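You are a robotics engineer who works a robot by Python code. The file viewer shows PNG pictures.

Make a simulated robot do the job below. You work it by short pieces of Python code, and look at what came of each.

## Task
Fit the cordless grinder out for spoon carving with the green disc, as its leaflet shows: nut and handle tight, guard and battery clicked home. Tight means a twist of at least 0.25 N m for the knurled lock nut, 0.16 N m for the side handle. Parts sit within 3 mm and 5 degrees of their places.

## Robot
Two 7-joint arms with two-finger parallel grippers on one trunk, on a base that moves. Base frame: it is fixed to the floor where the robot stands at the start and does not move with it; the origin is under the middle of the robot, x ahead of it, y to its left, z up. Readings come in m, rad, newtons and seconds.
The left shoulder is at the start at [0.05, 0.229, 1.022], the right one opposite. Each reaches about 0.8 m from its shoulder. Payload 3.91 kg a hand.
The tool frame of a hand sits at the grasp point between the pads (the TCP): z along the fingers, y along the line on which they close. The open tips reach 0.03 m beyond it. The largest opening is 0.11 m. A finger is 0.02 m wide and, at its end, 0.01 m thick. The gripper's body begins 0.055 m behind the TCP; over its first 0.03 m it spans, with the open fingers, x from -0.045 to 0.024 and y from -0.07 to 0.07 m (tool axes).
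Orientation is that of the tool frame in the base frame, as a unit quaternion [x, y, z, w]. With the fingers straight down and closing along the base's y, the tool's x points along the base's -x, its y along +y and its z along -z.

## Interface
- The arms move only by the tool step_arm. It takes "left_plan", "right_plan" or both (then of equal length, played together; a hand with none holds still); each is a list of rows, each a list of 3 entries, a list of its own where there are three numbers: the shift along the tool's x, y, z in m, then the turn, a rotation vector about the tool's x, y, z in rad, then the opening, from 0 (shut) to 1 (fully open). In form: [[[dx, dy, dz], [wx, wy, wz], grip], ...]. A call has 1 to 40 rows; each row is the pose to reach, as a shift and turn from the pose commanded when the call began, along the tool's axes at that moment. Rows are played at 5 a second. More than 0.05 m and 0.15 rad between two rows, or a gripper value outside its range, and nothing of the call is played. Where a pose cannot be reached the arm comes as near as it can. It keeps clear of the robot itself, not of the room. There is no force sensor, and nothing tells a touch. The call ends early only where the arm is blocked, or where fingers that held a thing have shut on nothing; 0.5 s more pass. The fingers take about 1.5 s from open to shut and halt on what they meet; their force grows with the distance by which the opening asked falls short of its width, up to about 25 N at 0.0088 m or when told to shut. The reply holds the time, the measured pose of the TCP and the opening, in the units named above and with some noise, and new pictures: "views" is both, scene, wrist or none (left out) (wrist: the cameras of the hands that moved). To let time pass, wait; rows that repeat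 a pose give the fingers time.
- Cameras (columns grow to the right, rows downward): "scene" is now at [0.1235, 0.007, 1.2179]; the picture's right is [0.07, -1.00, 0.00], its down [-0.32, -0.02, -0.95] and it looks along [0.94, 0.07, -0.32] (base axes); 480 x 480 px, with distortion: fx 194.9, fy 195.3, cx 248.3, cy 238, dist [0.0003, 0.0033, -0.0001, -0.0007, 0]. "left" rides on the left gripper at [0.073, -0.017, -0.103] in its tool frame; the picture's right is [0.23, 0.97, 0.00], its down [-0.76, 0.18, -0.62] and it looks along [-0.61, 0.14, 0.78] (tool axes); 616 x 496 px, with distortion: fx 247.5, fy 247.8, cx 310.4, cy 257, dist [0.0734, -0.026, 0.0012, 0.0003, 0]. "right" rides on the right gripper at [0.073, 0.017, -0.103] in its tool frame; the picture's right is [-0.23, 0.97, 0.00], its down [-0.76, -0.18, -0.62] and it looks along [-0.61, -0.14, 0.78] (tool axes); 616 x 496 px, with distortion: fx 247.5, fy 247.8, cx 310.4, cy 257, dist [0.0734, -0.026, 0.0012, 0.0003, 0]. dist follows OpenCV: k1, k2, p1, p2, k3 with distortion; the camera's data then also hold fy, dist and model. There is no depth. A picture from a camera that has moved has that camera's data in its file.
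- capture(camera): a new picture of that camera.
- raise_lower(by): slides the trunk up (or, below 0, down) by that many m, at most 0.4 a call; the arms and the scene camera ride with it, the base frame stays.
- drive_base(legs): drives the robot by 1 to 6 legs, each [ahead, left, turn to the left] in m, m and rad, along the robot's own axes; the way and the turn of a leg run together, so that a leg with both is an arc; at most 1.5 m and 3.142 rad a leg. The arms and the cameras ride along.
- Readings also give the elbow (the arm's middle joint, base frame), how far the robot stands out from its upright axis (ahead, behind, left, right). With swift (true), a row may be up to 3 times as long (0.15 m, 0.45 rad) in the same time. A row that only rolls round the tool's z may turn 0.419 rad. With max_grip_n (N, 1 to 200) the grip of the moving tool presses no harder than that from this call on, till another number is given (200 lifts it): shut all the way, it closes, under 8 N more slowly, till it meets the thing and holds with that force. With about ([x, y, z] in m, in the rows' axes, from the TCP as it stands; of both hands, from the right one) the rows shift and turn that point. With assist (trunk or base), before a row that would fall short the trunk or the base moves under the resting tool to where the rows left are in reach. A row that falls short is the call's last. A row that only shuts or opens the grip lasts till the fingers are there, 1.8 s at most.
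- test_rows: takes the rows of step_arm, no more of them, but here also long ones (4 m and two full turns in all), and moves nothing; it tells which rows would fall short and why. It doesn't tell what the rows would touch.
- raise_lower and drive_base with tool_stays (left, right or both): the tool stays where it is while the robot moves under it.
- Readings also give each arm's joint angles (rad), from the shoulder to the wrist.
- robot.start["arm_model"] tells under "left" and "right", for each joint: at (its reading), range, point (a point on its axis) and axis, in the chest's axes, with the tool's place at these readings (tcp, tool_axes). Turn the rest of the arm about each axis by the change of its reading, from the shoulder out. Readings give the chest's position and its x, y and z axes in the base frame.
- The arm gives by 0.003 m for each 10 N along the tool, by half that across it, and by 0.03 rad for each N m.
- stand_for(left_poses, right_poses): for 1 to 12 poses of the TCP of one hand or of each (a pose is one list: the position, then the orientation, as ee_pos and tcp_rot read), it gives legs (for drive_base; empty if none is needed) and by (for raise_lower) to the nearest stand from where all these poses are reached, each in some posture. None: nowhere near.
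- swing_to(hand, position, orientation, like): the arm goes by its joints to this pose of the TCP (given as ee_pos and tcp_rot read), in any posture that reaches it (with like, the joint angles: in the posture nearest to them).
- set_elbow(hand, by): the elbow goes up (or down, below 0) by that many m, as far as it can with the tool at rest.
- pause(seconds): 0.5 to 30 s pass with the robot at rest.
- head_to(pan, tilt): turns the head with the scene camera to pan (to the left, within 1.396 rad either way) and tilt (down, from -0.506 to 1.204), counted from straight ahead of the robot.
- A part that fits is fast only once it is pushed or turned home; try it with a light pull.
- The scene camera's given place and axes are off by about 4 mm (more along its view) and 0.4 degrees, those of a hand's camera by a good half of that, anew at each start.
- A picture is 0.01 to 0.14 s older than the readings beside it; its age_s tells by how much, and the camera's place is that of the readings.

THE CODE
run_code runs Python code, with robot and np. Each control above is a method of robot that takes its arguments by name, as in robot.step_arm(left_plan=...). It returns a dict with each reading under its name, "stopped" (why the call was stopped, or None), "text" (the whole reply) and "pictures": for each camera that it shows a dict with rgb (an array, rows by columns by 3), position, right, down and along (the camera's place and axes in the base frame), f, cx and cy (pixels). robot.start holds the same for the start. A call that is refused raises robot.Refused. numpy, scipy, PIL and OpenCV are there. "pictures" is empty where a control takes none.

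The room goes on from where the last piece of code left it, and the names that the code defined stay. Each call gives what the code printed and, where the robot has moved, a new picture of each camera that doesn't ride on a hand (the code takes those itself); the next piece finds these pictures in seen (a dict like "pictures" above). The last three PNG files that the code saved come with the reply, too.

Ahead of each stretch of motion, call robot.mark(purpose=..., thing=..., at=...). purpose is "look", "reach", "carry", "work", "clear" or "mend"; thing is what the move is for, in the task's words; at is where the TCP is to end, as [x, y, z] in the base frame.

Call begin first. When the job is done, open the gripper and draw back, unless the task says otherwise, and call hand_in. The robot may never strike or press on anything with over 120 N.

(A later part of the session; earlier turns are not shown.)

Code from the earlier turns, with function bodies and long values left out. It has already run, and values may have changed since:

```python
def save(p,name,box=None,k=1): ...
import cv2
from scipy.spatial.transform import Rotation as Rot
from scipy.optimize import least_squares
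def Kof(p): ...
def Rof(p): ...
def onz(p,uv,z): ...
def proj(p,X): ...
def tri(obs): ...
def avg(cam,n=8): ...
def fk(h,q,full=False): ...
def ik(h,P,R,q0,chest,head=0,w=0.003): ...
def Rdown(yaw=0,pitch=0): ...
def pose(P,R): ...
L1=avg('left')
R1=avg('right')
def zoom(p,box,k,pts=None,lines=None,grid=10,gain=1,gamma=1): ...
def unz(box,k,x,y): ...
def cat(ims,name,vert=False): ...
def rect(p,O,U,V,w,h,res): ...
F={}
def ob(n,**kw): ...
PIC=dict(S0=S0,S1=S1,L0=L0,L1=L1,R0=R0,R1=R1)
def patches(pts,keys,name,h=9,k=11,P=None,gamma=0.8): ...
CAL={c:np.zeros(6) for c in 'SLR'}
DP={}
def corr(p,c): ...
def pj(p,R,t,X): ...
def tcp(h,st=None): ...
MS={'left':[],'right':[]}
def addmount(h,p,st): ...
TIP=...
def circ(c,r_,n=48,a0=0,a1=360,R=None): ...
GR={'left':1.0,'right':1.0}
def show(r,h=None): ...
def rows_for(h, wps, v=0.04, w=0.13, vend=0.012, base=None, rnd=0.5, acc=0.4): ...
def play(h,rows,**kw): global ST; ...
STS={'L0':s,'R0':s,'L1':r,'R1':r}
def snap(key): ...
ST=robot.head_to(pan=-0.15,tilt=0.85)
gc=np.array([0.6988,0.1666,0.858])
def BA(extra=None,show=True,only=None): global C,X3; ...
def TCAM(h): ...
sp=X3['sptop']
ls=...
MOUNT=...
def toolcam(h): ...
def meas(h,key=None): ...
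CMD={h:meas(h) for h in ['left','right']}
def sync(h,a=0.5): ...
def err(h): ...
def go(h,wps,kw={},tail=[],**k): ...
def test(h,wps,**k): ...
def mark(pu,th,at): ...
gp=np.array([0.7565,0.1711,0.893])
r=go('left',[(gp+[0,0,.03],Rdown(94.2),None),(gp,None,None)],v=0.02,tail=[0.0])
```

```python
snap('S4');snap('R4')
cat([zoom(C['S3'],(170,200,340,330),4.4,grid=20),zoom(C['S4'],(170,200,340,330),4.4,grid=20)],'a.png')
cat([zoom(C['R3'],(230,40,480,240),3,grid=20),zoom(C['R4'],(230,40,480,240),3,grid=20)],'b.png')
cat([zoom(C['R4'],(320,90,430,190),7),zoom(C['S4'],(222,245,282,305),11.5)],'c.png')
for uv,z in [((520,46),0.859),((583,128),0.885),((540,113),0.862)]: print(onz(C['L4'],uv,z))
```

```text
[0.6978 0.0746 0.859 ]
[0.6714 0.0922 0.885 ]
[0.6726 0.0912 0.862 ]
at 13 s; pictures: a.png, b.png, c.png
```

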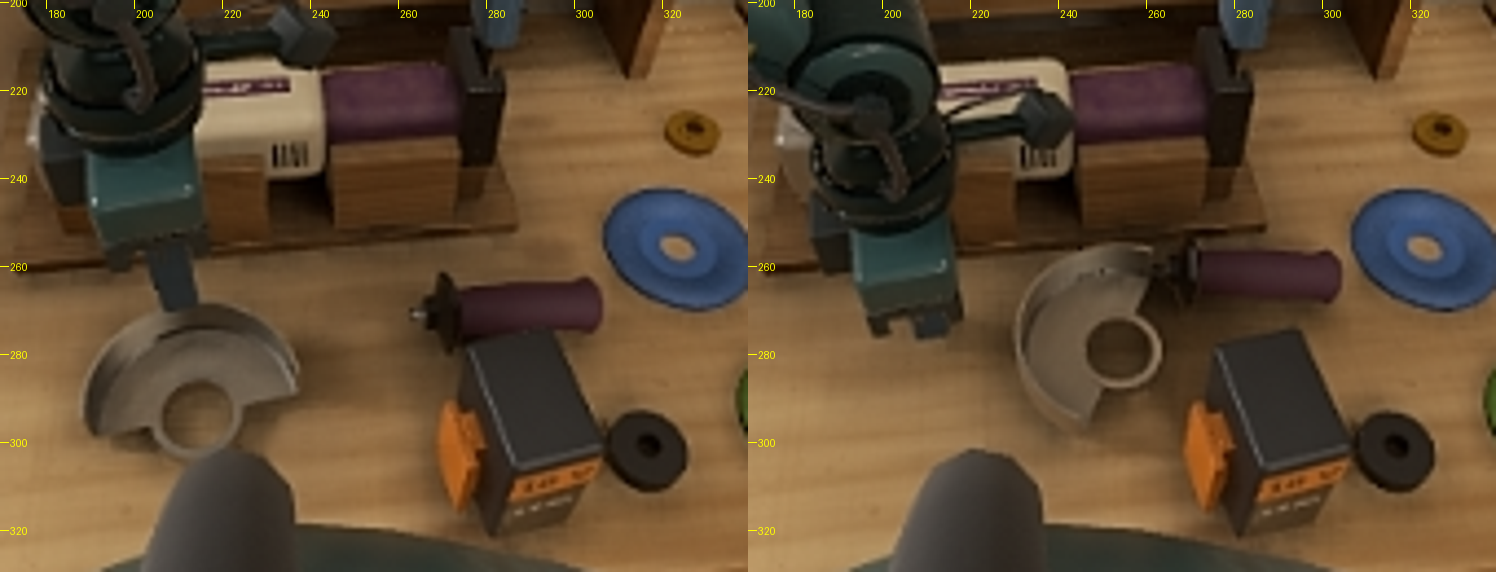

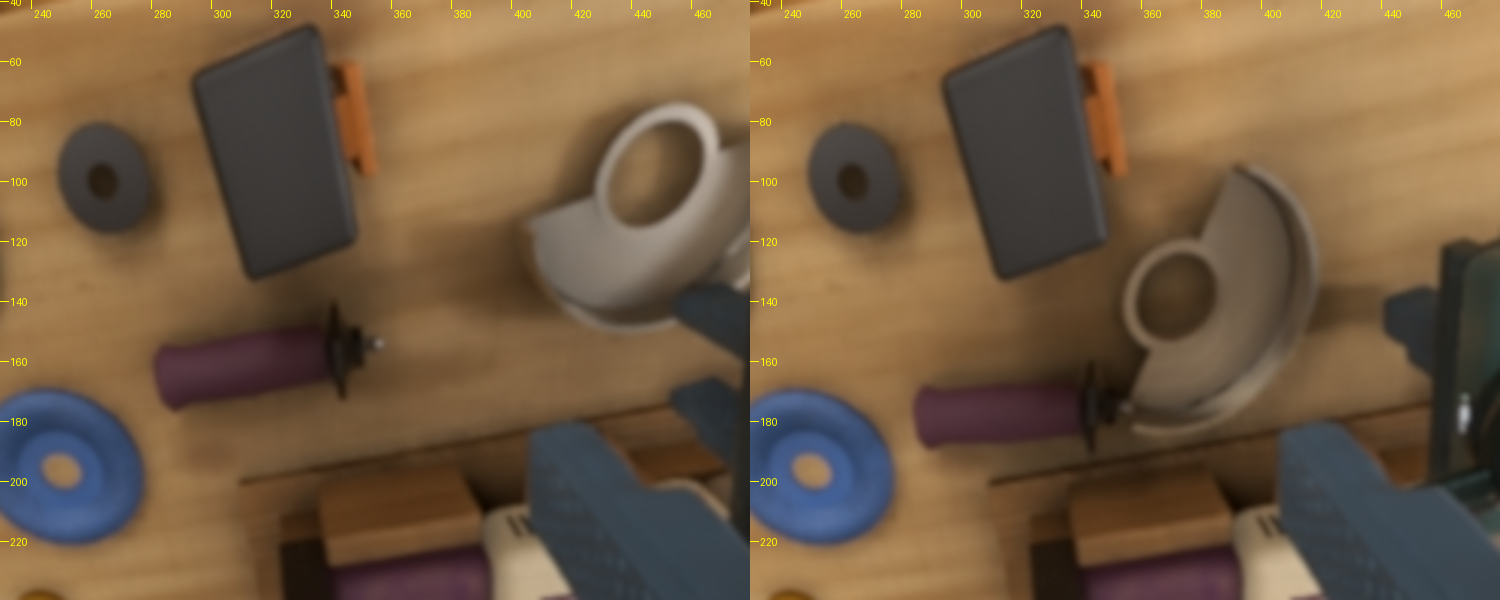

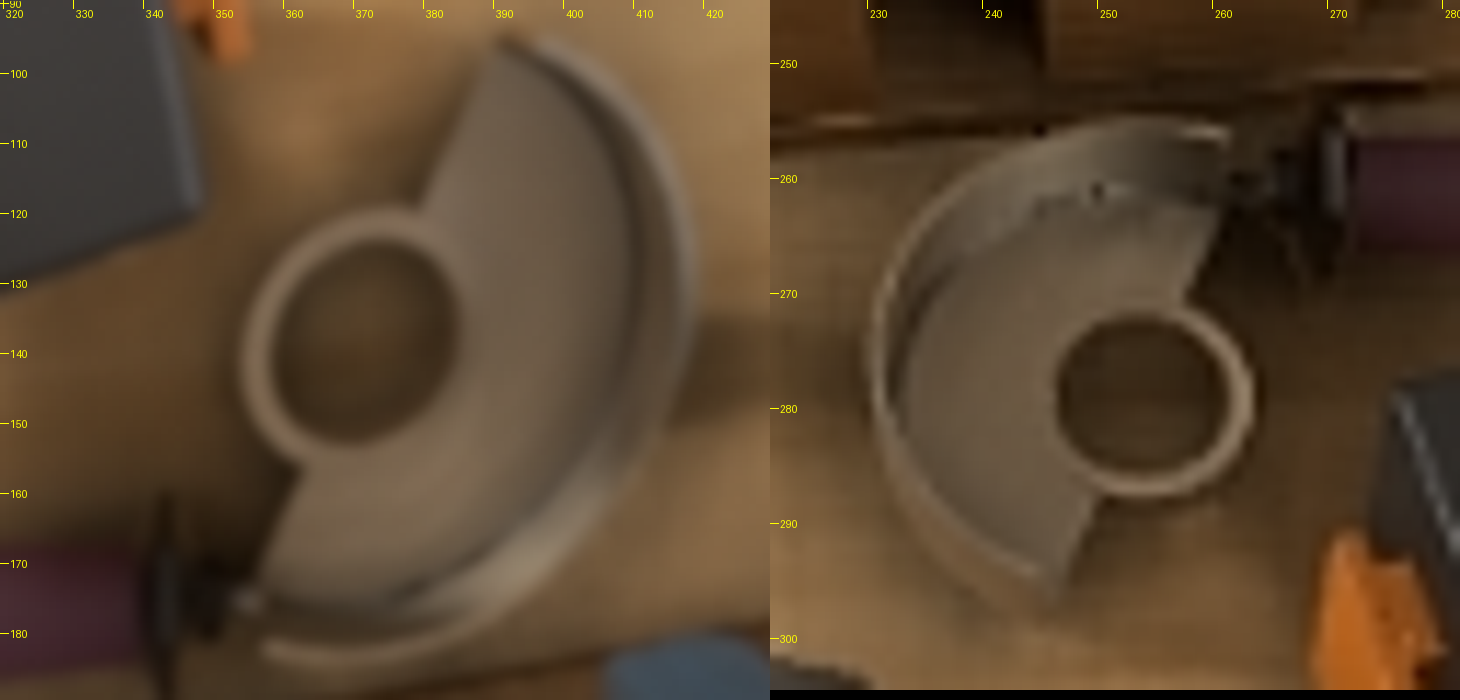

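```python
def T(**kw):
    X,res=tri([(C[k],np.array(v,float)) for k,v in kw.items()]);print(X,[float(np.round(np.linalg.norm(a),1)) for a in res]);return X
j1=T(L4=(520.5,46.5),R4=(379.7,119.7),S4=(250,287.5))
j2=T(R4=(362.7,157),S4=(257.7,271))
w1=T(L4=(584,128.5),R4=(396.5,95.3),S4=(245,295))
w2=T(R4=(357,182),S4=(261.5,256))
print((j1+j2)/2,np.degrees(np.arctan2(*(w1-w2)[1::-1]))-90)
print('battery')
bt=[T(R4=(293.5,65.5),S4=(306,301)),T(R4=(334.5,46.5),S4=(285,307)),T(R4=(348.5,120),S4=(275.3,278)),T(R4=(312.5,133.5),S4=(294.5,274))]
T(R4=(349.5,60),S4=(272,307));T(R4=(355.5,97.5),S4=(270.7,291))
print('label');T(L3=(67.5,184),L1=(235,190.5));T(L3=(22,170),L1=(233.3,198))
gc=np.array([0.7197,0.0605,0.859]);ga=56.5
def guardl(gc,ga,R=None): 
    R=np.eye(3) if R is None else R
    return [circ(gc,0.021,R=R),circ(gc,0.026,R=R),circ(gc+R@[0,0,.026],0.061,60,ga-90,ga+90,R=R),circ(gc+R@[0,0,.026],0.058,60,ga-90,ga+90,R=R),circ(gc-R@[0,0,.012],0.021,R=R)]
ls=guardl(gc,ga)
cat([zoom(C['R4'],(320,90,430,190),7,lines=ls),zoom(C['S4'],(222,245,282,305),11.5,lines=ls)],'c.png')
zoom(C['L4'],(310,0,616,190),4.5,lines=ls).save('b.png')
```

```text
[0.6991 0.0746 0.8607] [1.7, 1.0, 0.2]
[0.7477 0.0454 0.8545] [0.2, 0.1]
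[0.6706 0.0919 0.8842] [1.4, 1.2, 0.4]
[0.7752 0.0296 0.8829] [0.4, 0.3]
[0.7234 0.06   0.8576] 59.2130356896167
battery
[ 0.6106 -0.0261  0.9397] [1.2, 0.6]
[0.6065 0.0185 0.9362] [1.5, 0.7]
[0.6732 0.0227 0.9381] [0.2, 0.1]
[ 0.6766 -0.0224  0.9378] [0.1, 0.1]
[0.623  0.0369 0.9009] [2.3, 1.2]
[0.6562 0.0357 0.9142] [0.4, 0.2]
label
[0.857  0.16   0.9555] [4.6, 0.8]
[0.8694 0.1581 0.9567] [4.1, 0.6]
at 13 s; pictures: c.png, b.png
```

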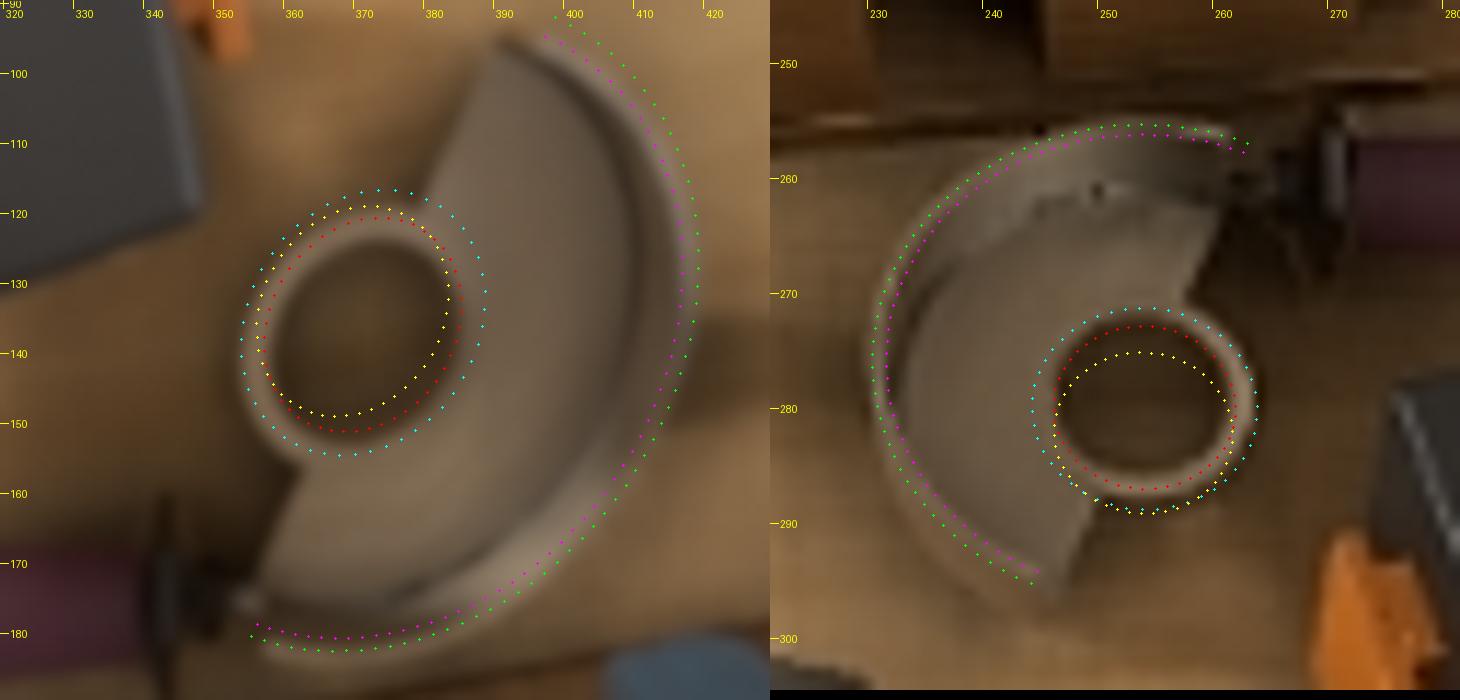

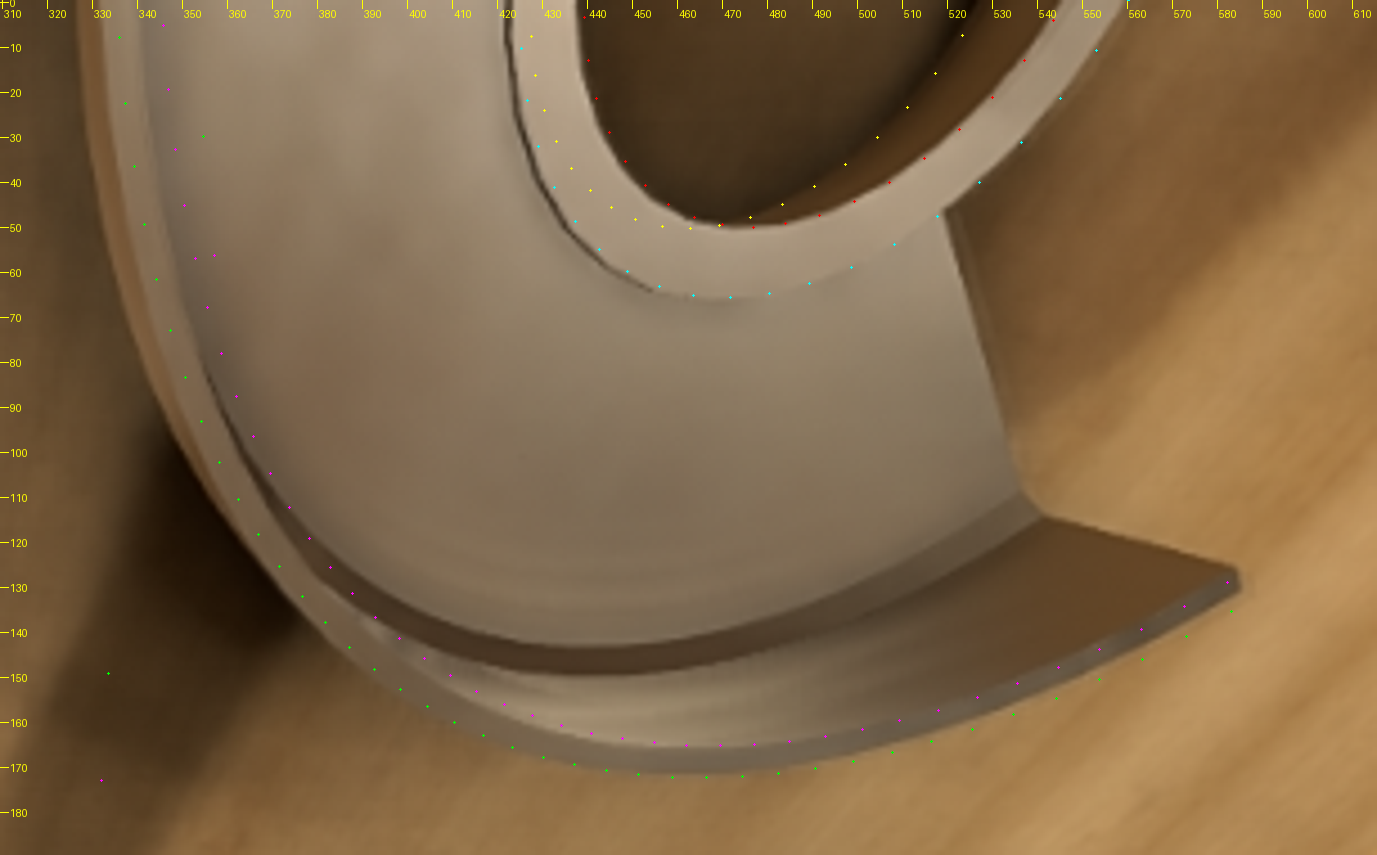

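```python
def dirv(a): return np.array([np.cos(np.radians(a)),np.sin(np.radians(a)),0])
def Z(P,z): return np.array([P[0],P[1],z],float)
sync('left',0.5)
gc=np.array([0.7215,0.0605,0.859]);ga=58.5
gp=Z(gc+0.0185*dirv(ga),0.881)
mark('mend','guard',gp)
r=go('left',[([0.745,0.16,0.96],Rdown(105),0.15),(Z(gp,0.975),Rdown(ga+90),0.92),(Z(gp,0.925),None,None)],v=0.035)
snap('L5');snap('S5');snap('R5')
ls=guardl(gc,ga)+[bt]
zoom(C['L5'],(0,0,616,400),2.4,lines=ls,grid=50).save('a.png')
zoom(C['L5'],(200,100,420,300),5,lines=ls).save('b.png')
```

```text
stopped: None t 16.2 chest [0.3595, 0.1269, 1.1727]
left [0.7302 0.0756 0.9272] ypr [148.09  -0.14  -0.08] open 0.1013 q [2.025, -0.073, -2.213, 1.721, -1.11, 0.902, 0.934] elb [0.6909, 0.3133, 1.2961]
  meas-cmd mm [ 0.2 -0.8  1.8] mrad [ 3.3  1.7 -8.6]
at 16 s; pictures: scene, a.png, b.png
```

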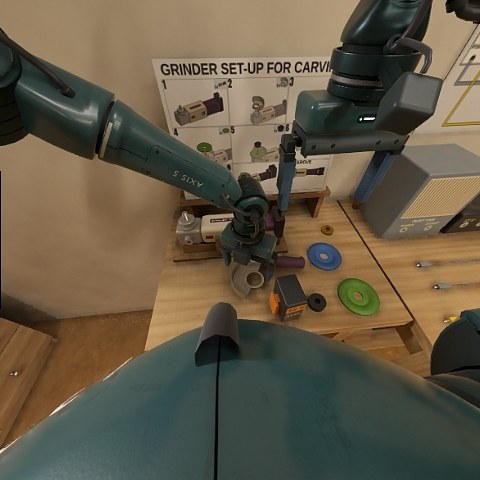

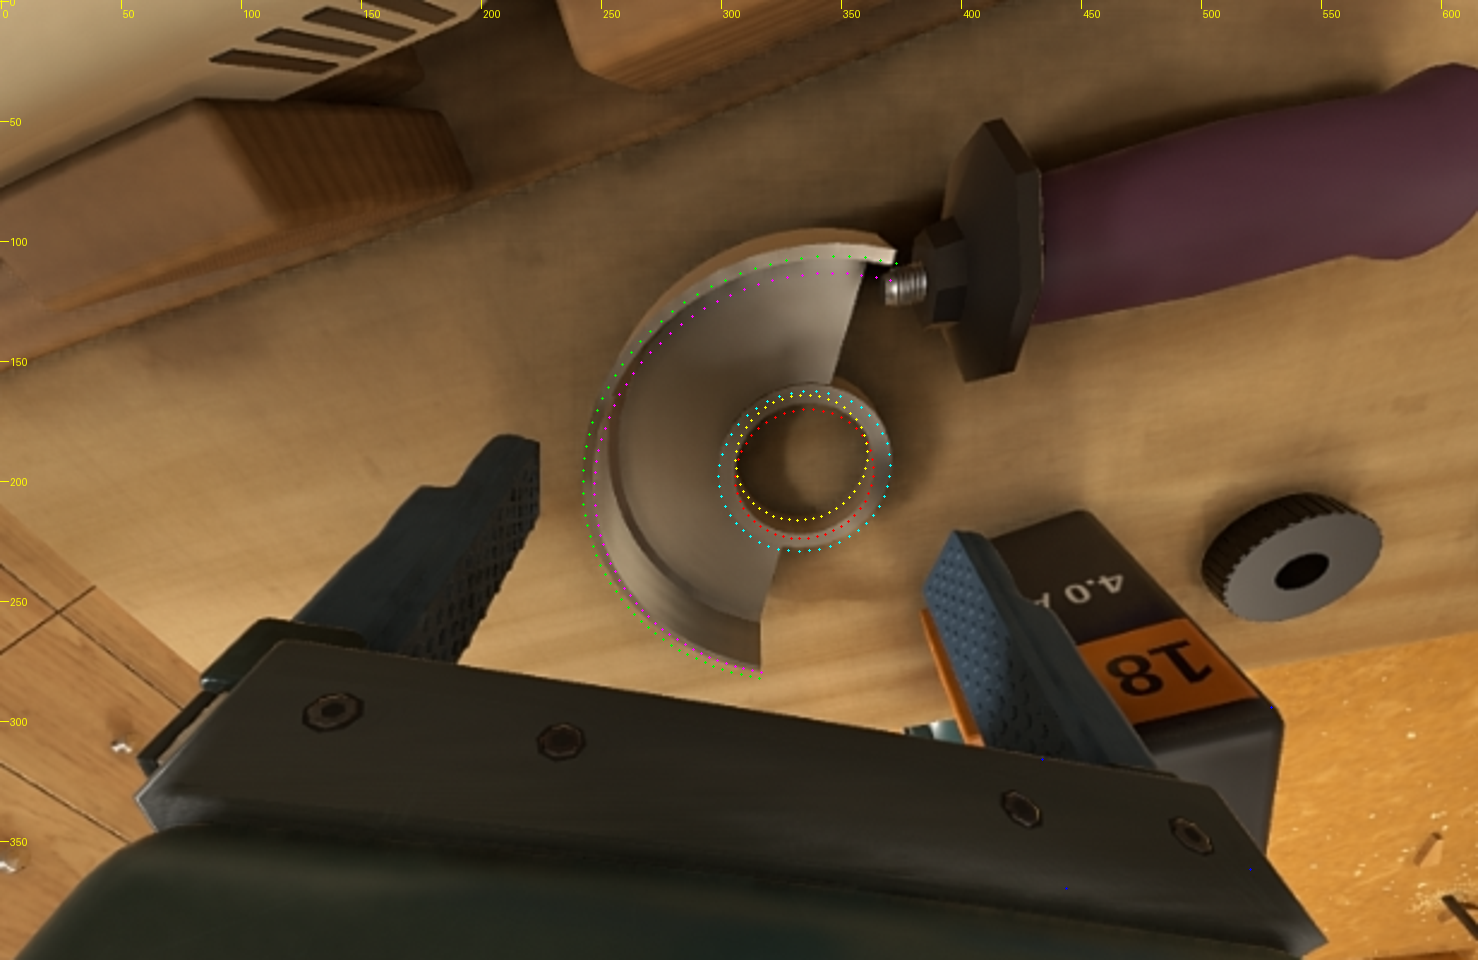

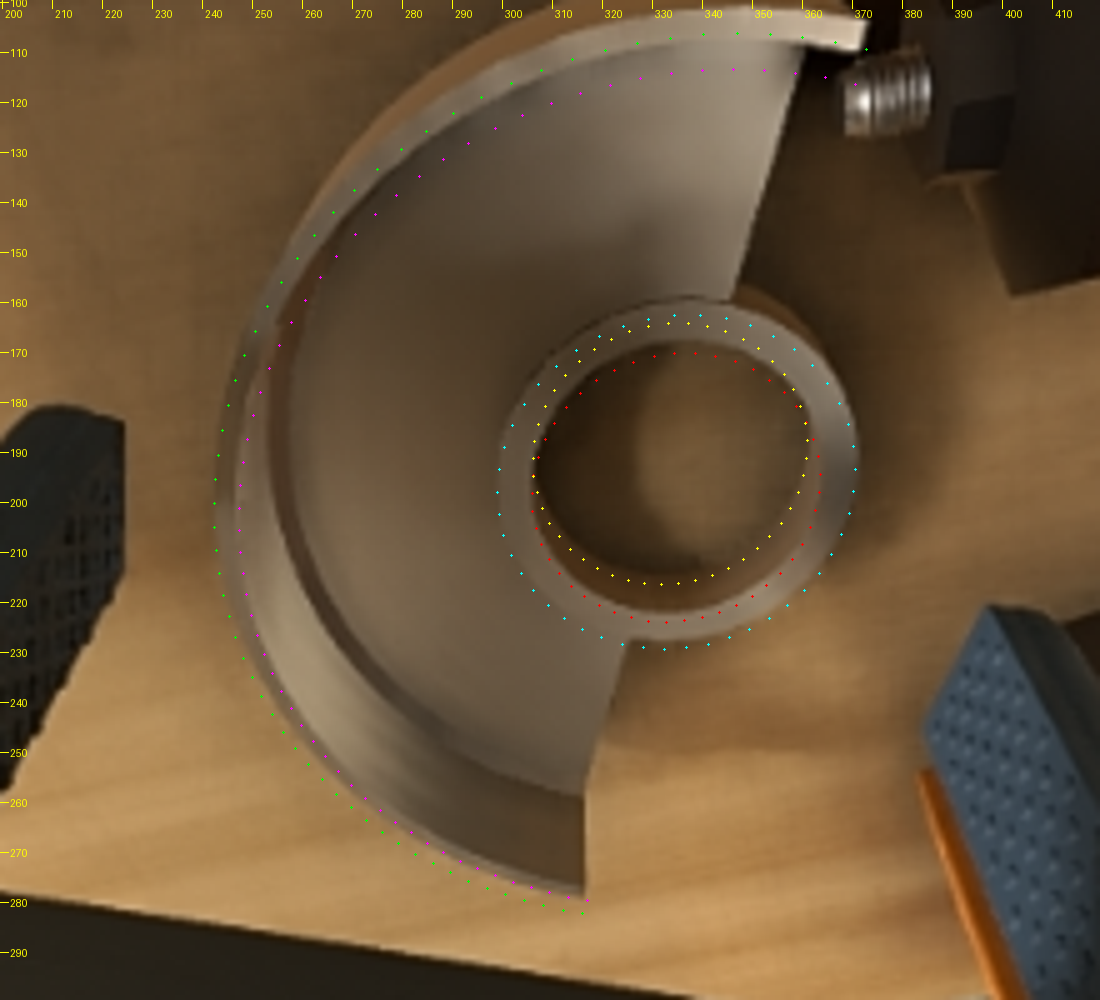

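```python
ob('j1',L4=(519.5,46),R4=(379.7,119.7),S4=(250,287.5),L5=(325.2,227.3))
ob('j2',R4=(362.7,157),S4=(257.7,271),L5=(345.8,159.8))
ob('w1',L4=(585,128),R4=(396.5,95.3),S4=(245,295),L5=(316.5,278.3))
ob('w2',R4=(357,182),S4=(261.5,256),L5=(372.6,106.5))
BA(only=['j1','j2','w1','w2','sptop','hole'])
gc=(X3['j1']+X3['j2'])/2;ga=np.degrees(np.arctan2(*(X3['w1']-X3['w2'])[1::-1]))-90;print(gc,ga)
sync('left',0.4)
gp=Z(gc+0.0178*dirv(ga),0.881)
mark('mend','guard',gp)
r=go('left',[(Z(gp,0.91),Rdown(ga+90),None),(gp,None,None)],v=0.02)
snap('L6')
zoom(C['L6'],(0,0,616,400),2.4,lines=guardl(gc,ga),grid=50).save('a.png')
```

```text
S [-2.3 -0.3  0.7 -0.3 -0.8 -0.2] +- [1.2 1.3 0.9 2.5 2.  1.9]
L [-0.6  0.1  0.   1.   0.7  4.7] +- [0.4 0.4 0.5 1.7 1.6 1.6]
R [-1.5 -0.5 -0.1 -1.1  7.5 -0.5] +- [0.5 0.4 0.6 1.8 1.9 1.5]
j1 [0.6998 0.0748 0.8593] L4:0.1 R4:0.1 S4:0.1 L5:0.2
j2 [0.7455 0.0467 0.86  ] R4:0.7 S4:0.4 L5:0.3
w1 [0.6713 0.0919 0.8839] L4:0.0 R4:0.3 S4:0.3 L5:0.1
w2 [0.7741 0.0293 0.8849] R4:0.5 S4:0.5 L5:0.1
sptop [0.8657 0.2189 0.9916] S1:0.2 L1:0.3 R1:0.9 S2:0.3 L2:0.3
hole [0.824  0.2213 0.9239] S1:0.3 L1:0.1 R1:0.4 S0:0.1 S2:0.3 L3:0.2 L2:0.1
[0.7226 0.0607 0.8596] 58.64654503938124
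stopped: None t 17.8 chest [0.3595, 0.127, 1.1726]
left [0.7332 0.0756 0.8829] ypr [148.57  -0.14  -0.08] open 0.1013 q [1.925, -0.112, -2.269, 1.677, -1.192, 0.846, 0.976] elb [0.704, 0.3027, 1.2673]
  meas-cmd mm [ 1.2 -0.6  2.2] mrad [ 2.1 -0.1 -2. ]
at 18 s; pictures: scene, a.png
```

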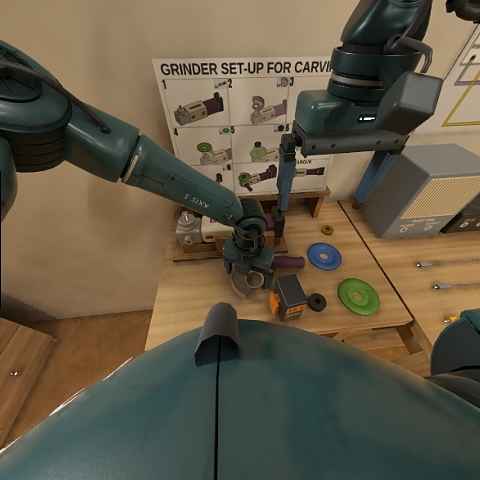

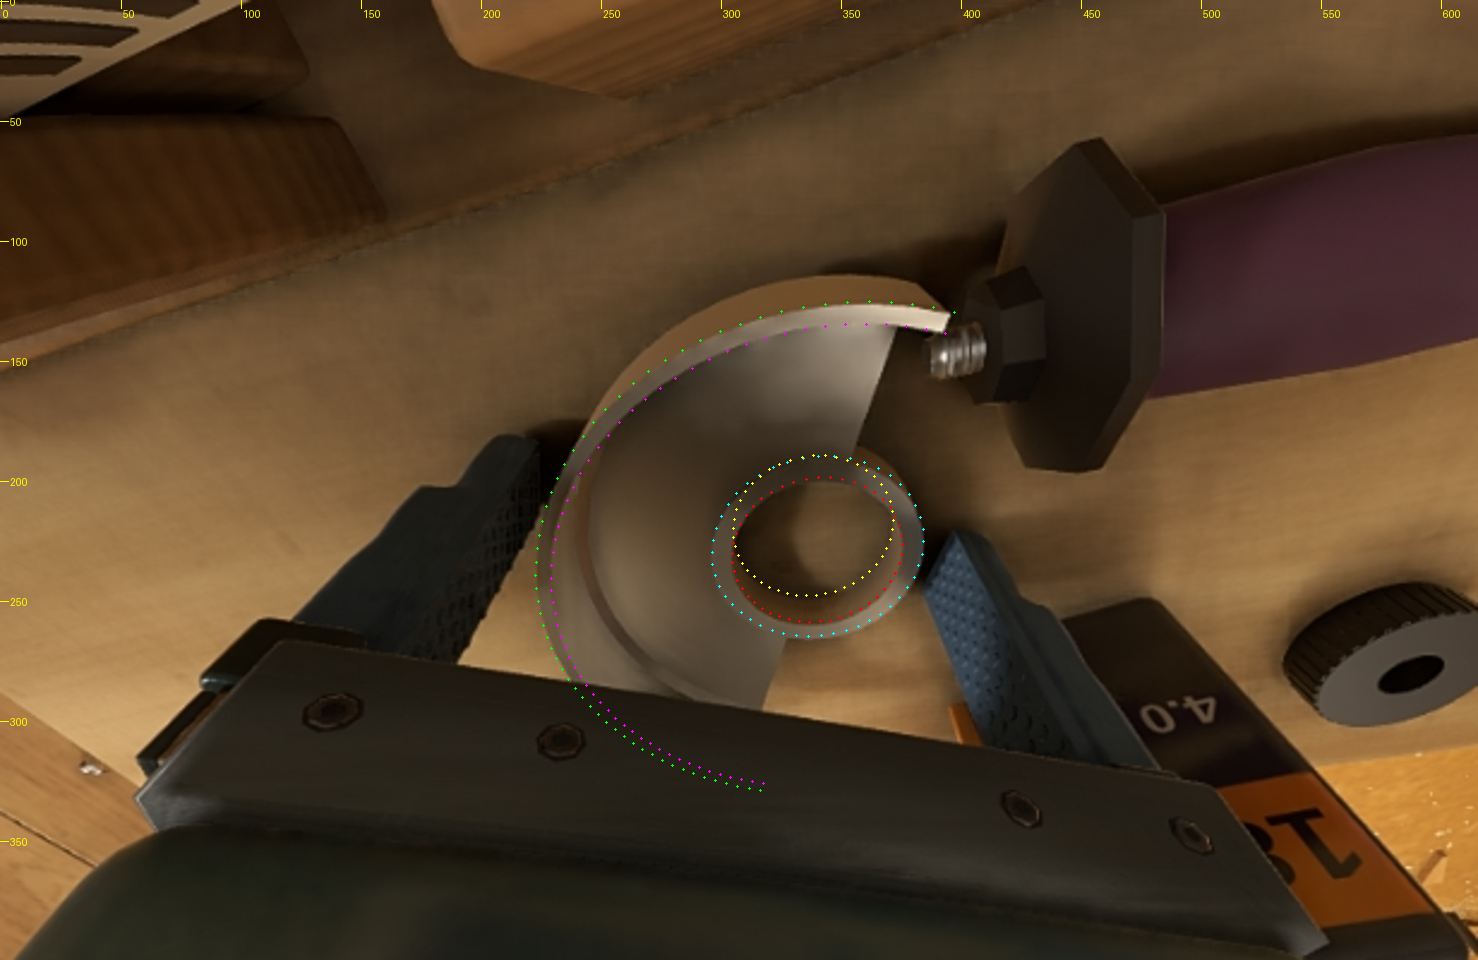

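```python
sync('left',0.85)
r=go('left',[(gp,None,None)],v=0.02,tail=[0.0],kw=dict(max_grip_n=7))
snap('L7')
zoom(C['L7'],(150,80,450,330),4.5,lines=guardl(gc,ga),grid=20).save('a.png')
```

```text
stopped: None t 19.6 chest [0.3594, 0.1269, 1.1726]
left [0.7316 0.0777 0.8802] ypr [148.57   0.06   0.22] open 0.0868 q [1.923, -0.105, -2.272, 1.686, -1.197, 0.836, 0.981] elb [0.7031, 0.3067, 1.2697]
  meas-cmd mm [-0.2  1.1 -0.3] mrad [-5.3  0.7  0.8]
at 20 s; pictures: scene, a.png
```

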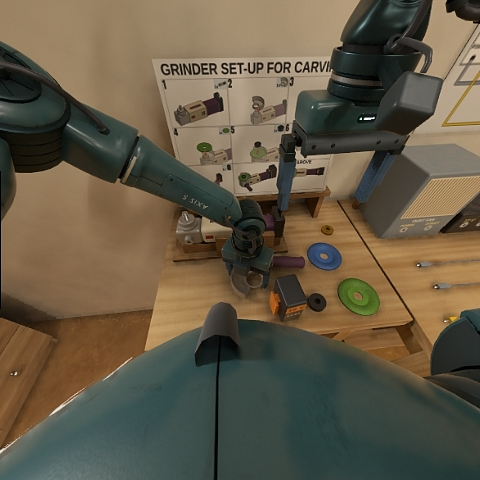

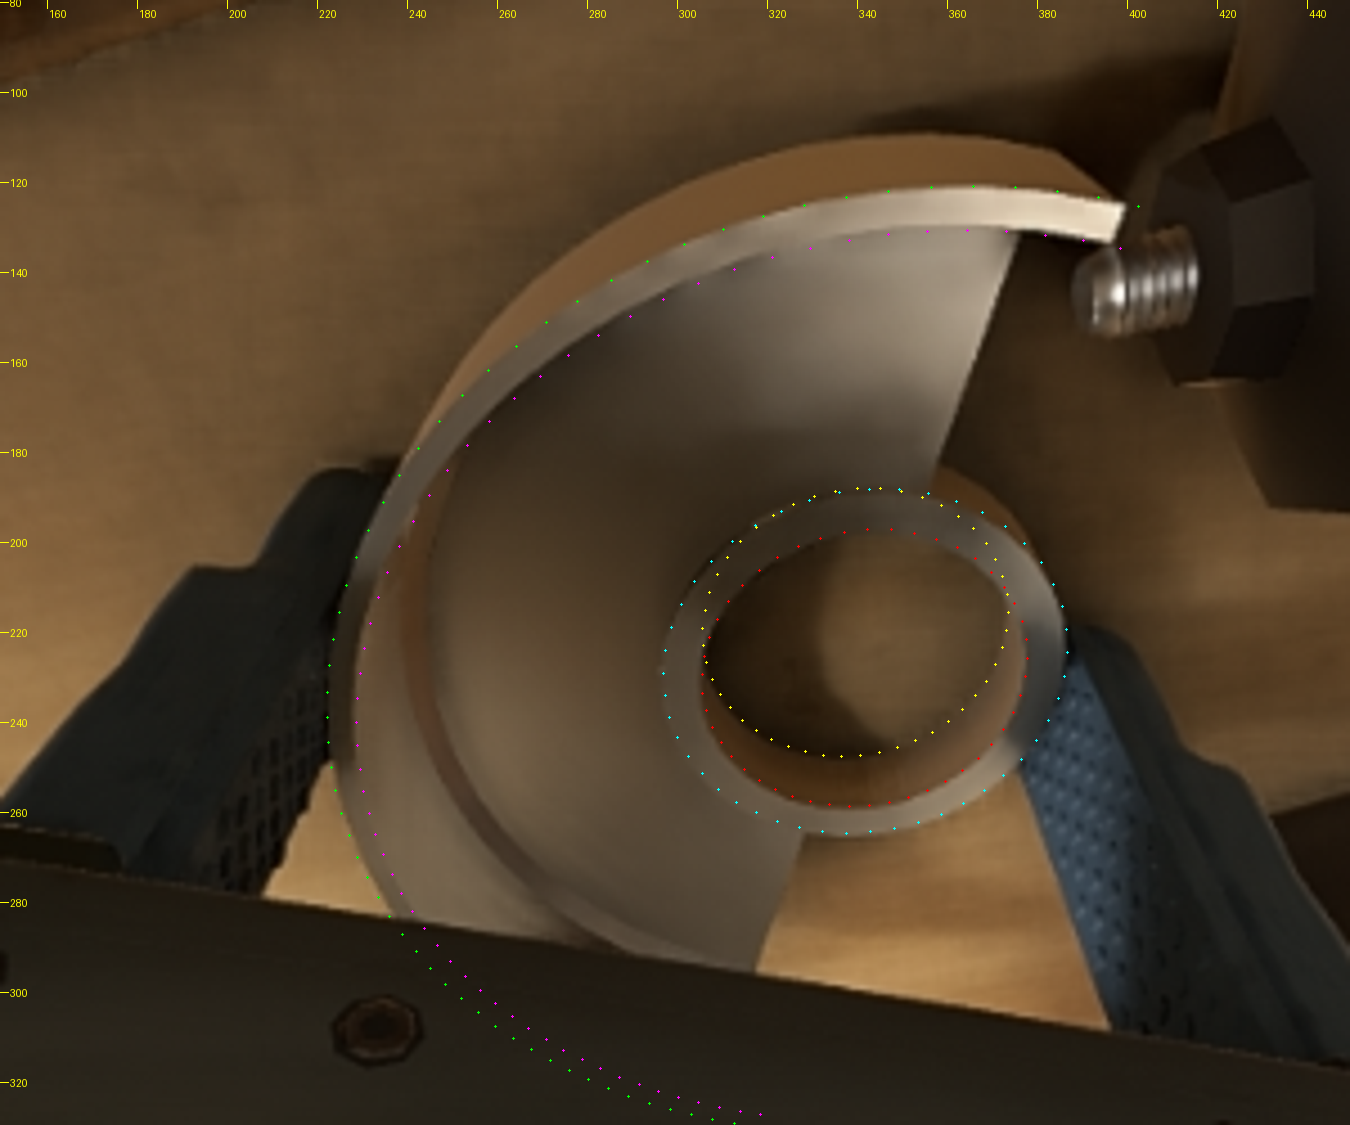

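```python
GY=-3.05
SP=np.array([0.8657,0.2189,0.9916])
tp=SP-0.0178*dirv(90+GY)
mark('carry','guard',Z(tp,0.99))
w=[(gp+0.008*dirv(ga)+[0,0,.012],None,None),(gp+[0.01,0.035,0.06],Rdown(140),None),([0.765,0.175,1.045],Rdown(55),None),(Z(tp,1.052),Rdown(GY),None),(Z(tp,1.035),None,None)]
test('left',w)
r=go('left',w,kw=dict(max_grip_n=16),v=0.03)
snap('L8');snap('S8');snap('R8')
def headl(sp): return [circ(sp,0.005,16),circ(sp-[0,0,.0225],0.007,20),circ(sp-[0,0,.0225],0.019),circ(sp-[0,0,.0365],0.0205),circ(sp-[0,0,.0365],0.0255)]
zoom(C['L8'],(150,80,450,330),4.5,lines=headl(SP),grid=20).save('a.png')
zoom(C['L8'],(0,0,616,400),2.4,lines=[list(X3.values())],grid=50).save('b.png')
```

```text
24 rows: every row is in reach
stopped: None t 25.1 chest [0.3596, 0.1269, 1.1729]
left [0.8632 0.2032 1.0329] ypr [-2.63 -0.12 -0.34] open 0.0864 q [1.885, 0.384, -1.864, 1.477, -1.262, 1.428, -2.15] elb [0.6967, 0.4505, 1.2594]
  meas-cmd mm [-1.3  1.2 -1.9] mrad [-6.5 -1.9  5. ]
at 25 s; pictures: scene, a.png, b.png
```

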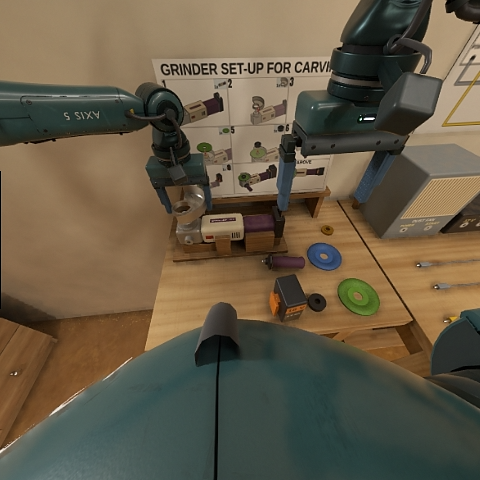

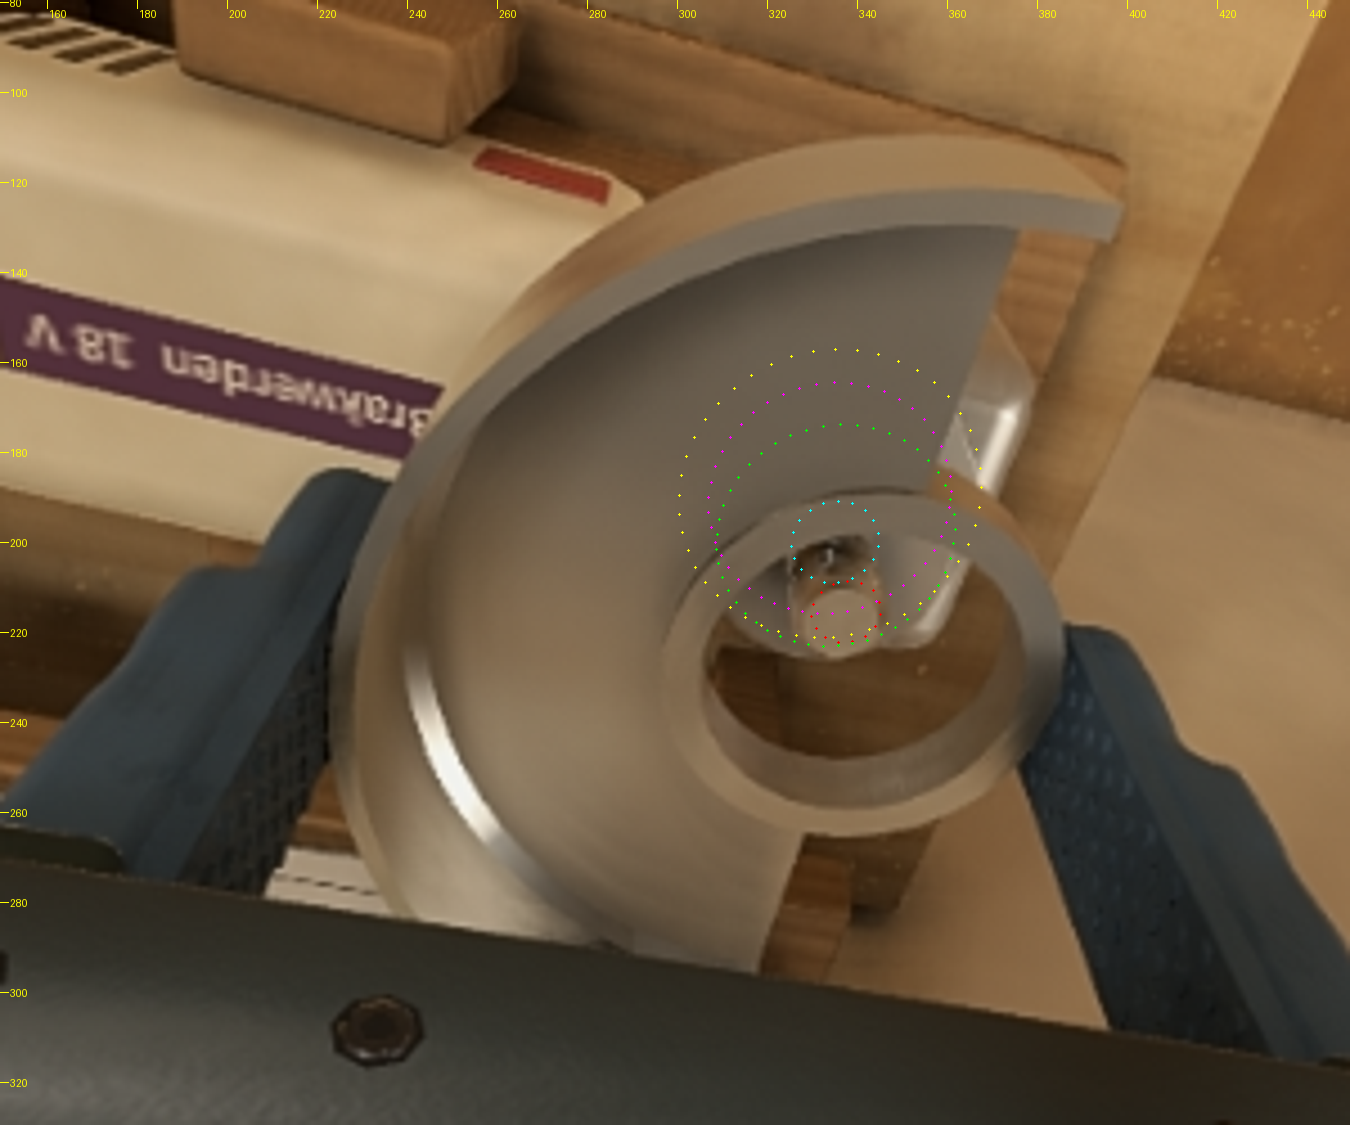

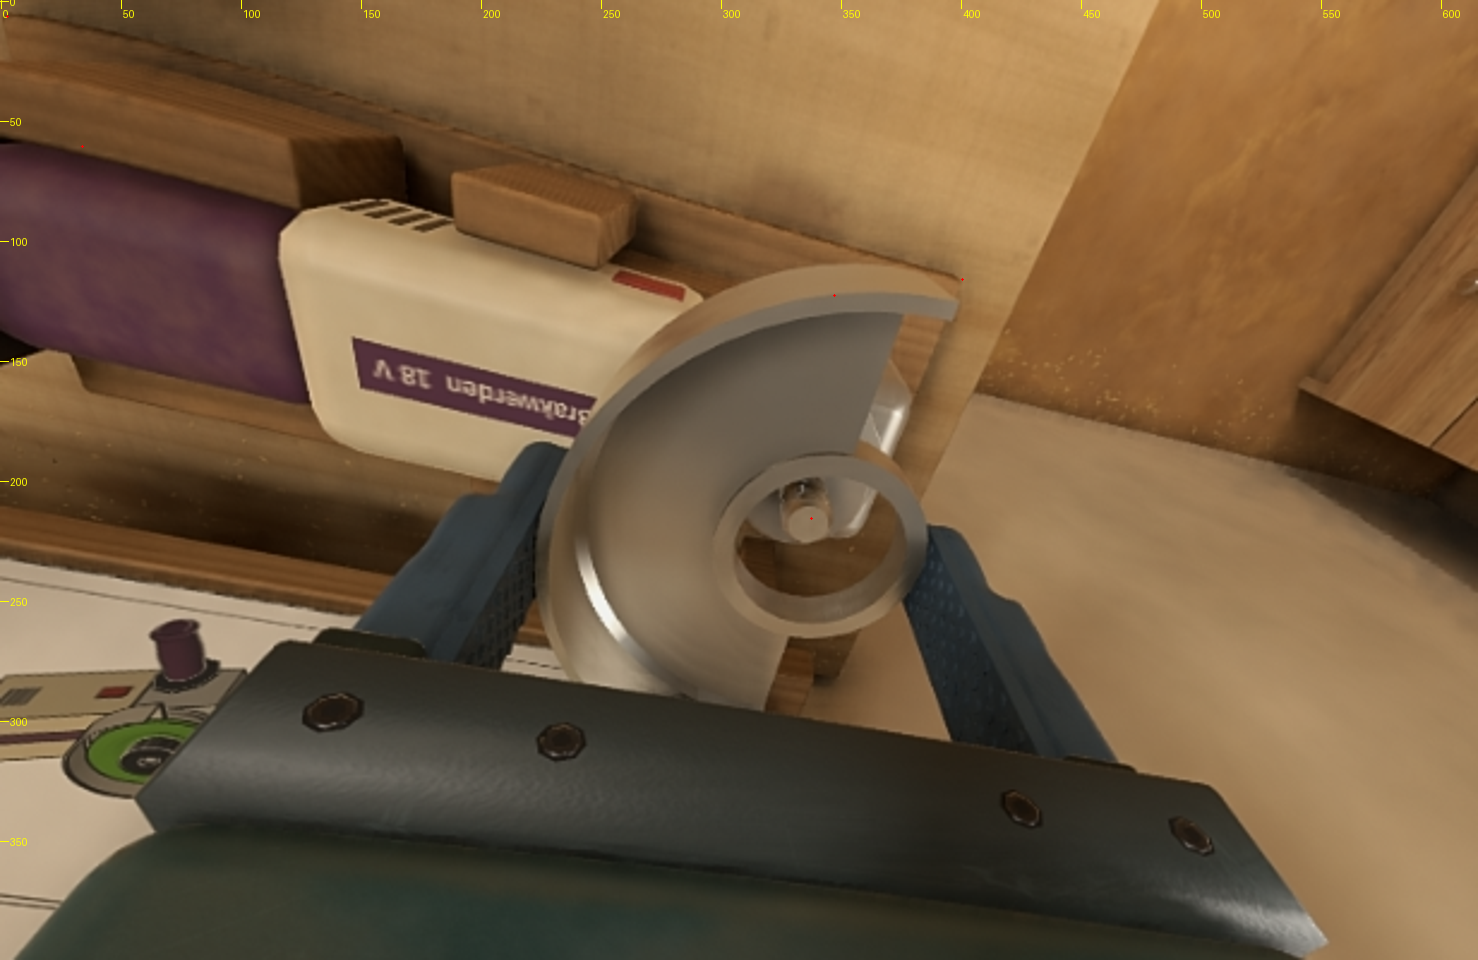

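```python
from scipy.ndimage import map_coordinates,gaussian_filter
def tview(key):
    q=TCAM('left' if key[0]=='L' else 'right');q['rgb']=PIC[key]['rgb'];return q
def edgefit(views,x0,sig,rng=(4,2.5,1.5),thr=1.5,sm=0.6):
    # views: list of (pic, fn(x)->list of curves)
    x0=np.array(x0,float);x=x0.copy();sig=np.array(sig,float)
    for R_ in rng:
        D=[]
        for p,fn in views:
            img=[gaussian_filter(255*(p['rgb'][...,c]/255.)**0.7,sm) for c in range(3)];Rp=Rof(p)
            uv=[pj(p,Rp,p['position'],c) for c in fn(x)]
            t=np.concatenate([np.gradient(a,axis=0) for a in uv]);uv=np.concatenate(uv);n=np.c_[-t[:,1],t[:,0]];n/=np.linalg.norm(n,axis=1)[:,None]
            ss=np.arange(-R_,R_+.01,0.1);G=0
            for c in range(3):
                f=lambda o:map_coordinates(img[c],[uv[:,1,None]+n[:,1,None]*(ss+o),uv[:,0,None]+n[:,0,None]*(ss+o)],order=3,mode='nearest')
                G=G+(f(.5)-f(-.5))**2
            G=np.sqrt(G/3);i=G.argmax(1);ok=(i>0)&(i<len(ss)-1)&(G.max(1)>thr)
            D.append((p,Rp,fn,uv+n*ss[i][:,None],n,ok))
        def f(x): return np.concatenate([(((pj(p,Rp,p['position'],np.concatenate(fn(x)))-e)*n).sum(1))[ok]/0.5 for p,Rp,fn,e,n,ok in D]+[(x-x0)/sig])
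        sol=least_squares(f,x,x_scale=sig,loss='cauchy');x=sol.x
    res=sol.fun[:-len(x)]*.5;sd=np.sqrt(np.diag(np.linalg.pinv(sol.jac.T@sol.jac)))
    print('fit',x,'sd',sd,'n',len(res),'of',sum(len(d[5]) for d in D),'med',np.round(np.median(abs(res)),2));return x
FL=np.diag([-1.,1,-1])  # thing frame with z up, as the base is when the tool is at yaw 0
def gmodel(x):
    R=FL@Rot.from_rotvec(x[3:6]).as_matrix();c=x[:3]
    return [circ(c,x[6],60,R=R),circ(c,x[7],20,0,60,R=R),circ(c+R@[0,0,x[8]],0.061,40,182,260,R=R),circ(c+R@[0,0,x[8]],0.061,8,290,305,R=R),circ(c+R@[0,0,x[8]],0.058,40,182,300,R=R),circ(c-R@[0,0,x[9]],x[6],20,-50,70,R=R),
            c+np.linspace([-.05,0,-.0005],[-.03,0,-.0005],14)@R.T,c+np.linspace([.028,0,-.0005],[.052,0,-.0005],10)@R.T,c+np.linspace([-.0605,0,x[8]],[-.0585,0,x[8]],5)@R.T]
x0=[0,0.0175,0.0212,0,0,0.01,0.021,0.026,0.0255,0.012];sg=[.002,.002,.002,.03,.03,.03,.0003,.0003,.001,.001]
x7=edgefit([(tview('L7'),gmodel)],x0,sg);x8=edgefit([(tview('L8'),gmodel)],x0,sg)
ob('sptop',L8=(336.2,217.5));ob('crL',L8=(399.6,116.6))
BA(only=['sptop','crL','hole'])
P,R=meas('left');print(P)
tv=tview('L8')
def cpose(key):
    h='left' if key[0]=='L' else 'right';tc=TCAM(h);R=Rof(C[key])@Rof(tc).T;return C[key]['position']-R@tc['position'],R
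Pc,Rc=cpose('L8');print(Pc,'ring',Pc+Rc@x8[:3],Rot.from_matrix(Rc@FL@Rot.from_rotvec(x8[3:6]).as_matrix()).as_euler('ZYX',degrees=True))
a=onz(C['L8'],(146.5,139.7),0.956);b=onz(C['L8'],(248,165),0.956);print(a,b,np.degrees(np.arctan2(*(b-a)[1::-1]))-90)
zoom(tv,(200,100,420,300),6,lines=gmodel(x8),grid=20).save('a.png')
zoom(C['L8'],(295,165,385,245),12,lines=headl(X3['sptop'])).save('b.png')
```

```text
fit [-0.      0.0177  0.021   0.0006 -0.0012  0.0041  0.0209  0.0259  0.0247  0.012 ] sd [0.0002 0.0001 0.0004 0.0044 0.0062 0.0025 0.0001 0.0001 0.0005 0.0003] n 202 of 217 med 0.19
fit [-0.0002  0.0177  0.0213  0.0026 -0.0049  0.0036  0.021   0.026   0.025   0.0122] sd [0.0002 0.0001 0.0004 0.0041 0.0057 0.0023 0.0001 0.0001 0.0005 0.0002] n 207 of 217 med 0.15
S [-2.2 -0.4  0.8 -0.1 -0.6 -0.1] +- [1.2 1.3 0.9 2.5 2.  1.9]
L [-0.5 -0.  -0.1  0.4  0.3  4.8] +- [0.4 0.4 0.5 1.6 1.5 1.6]
R [-1.4 -0.5 -0.2 -1.3  7.1 -0.3] +- [0.5 0.4 0.6 1.8 1.8 1.5]
sptop [0.8663 0.2187 0.9917] S1:0.2 L1:0.2 R1:1.1 S2:0.3 L2:0.2 L8:0.2
crL [0.8207 0.2805 0.8585] S0:0.3 S1:0.2 L1:0.4 R1:1.0 S2:0.5 L3:0.2 L2:0.4 L8:0.1
hole [0.8241 0.221  0.924 ] S1:0.3 L1:0.1 R1:0.4 S0:0.1 S2:0.3 L3:0.2 L2:0.0
[0.8635 0.2024 1.0331]
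[0.8633 0.2017 1.0331] ring [0.8644 0.2193 1.0116] [-2.6783 -0.3906 -0.2281]
[0.8523 0.0896 0.956 ] [0.856  0.1547 0.956 ] -3.3169884481796714
at 25 s; pictures: a.png, b.png
```

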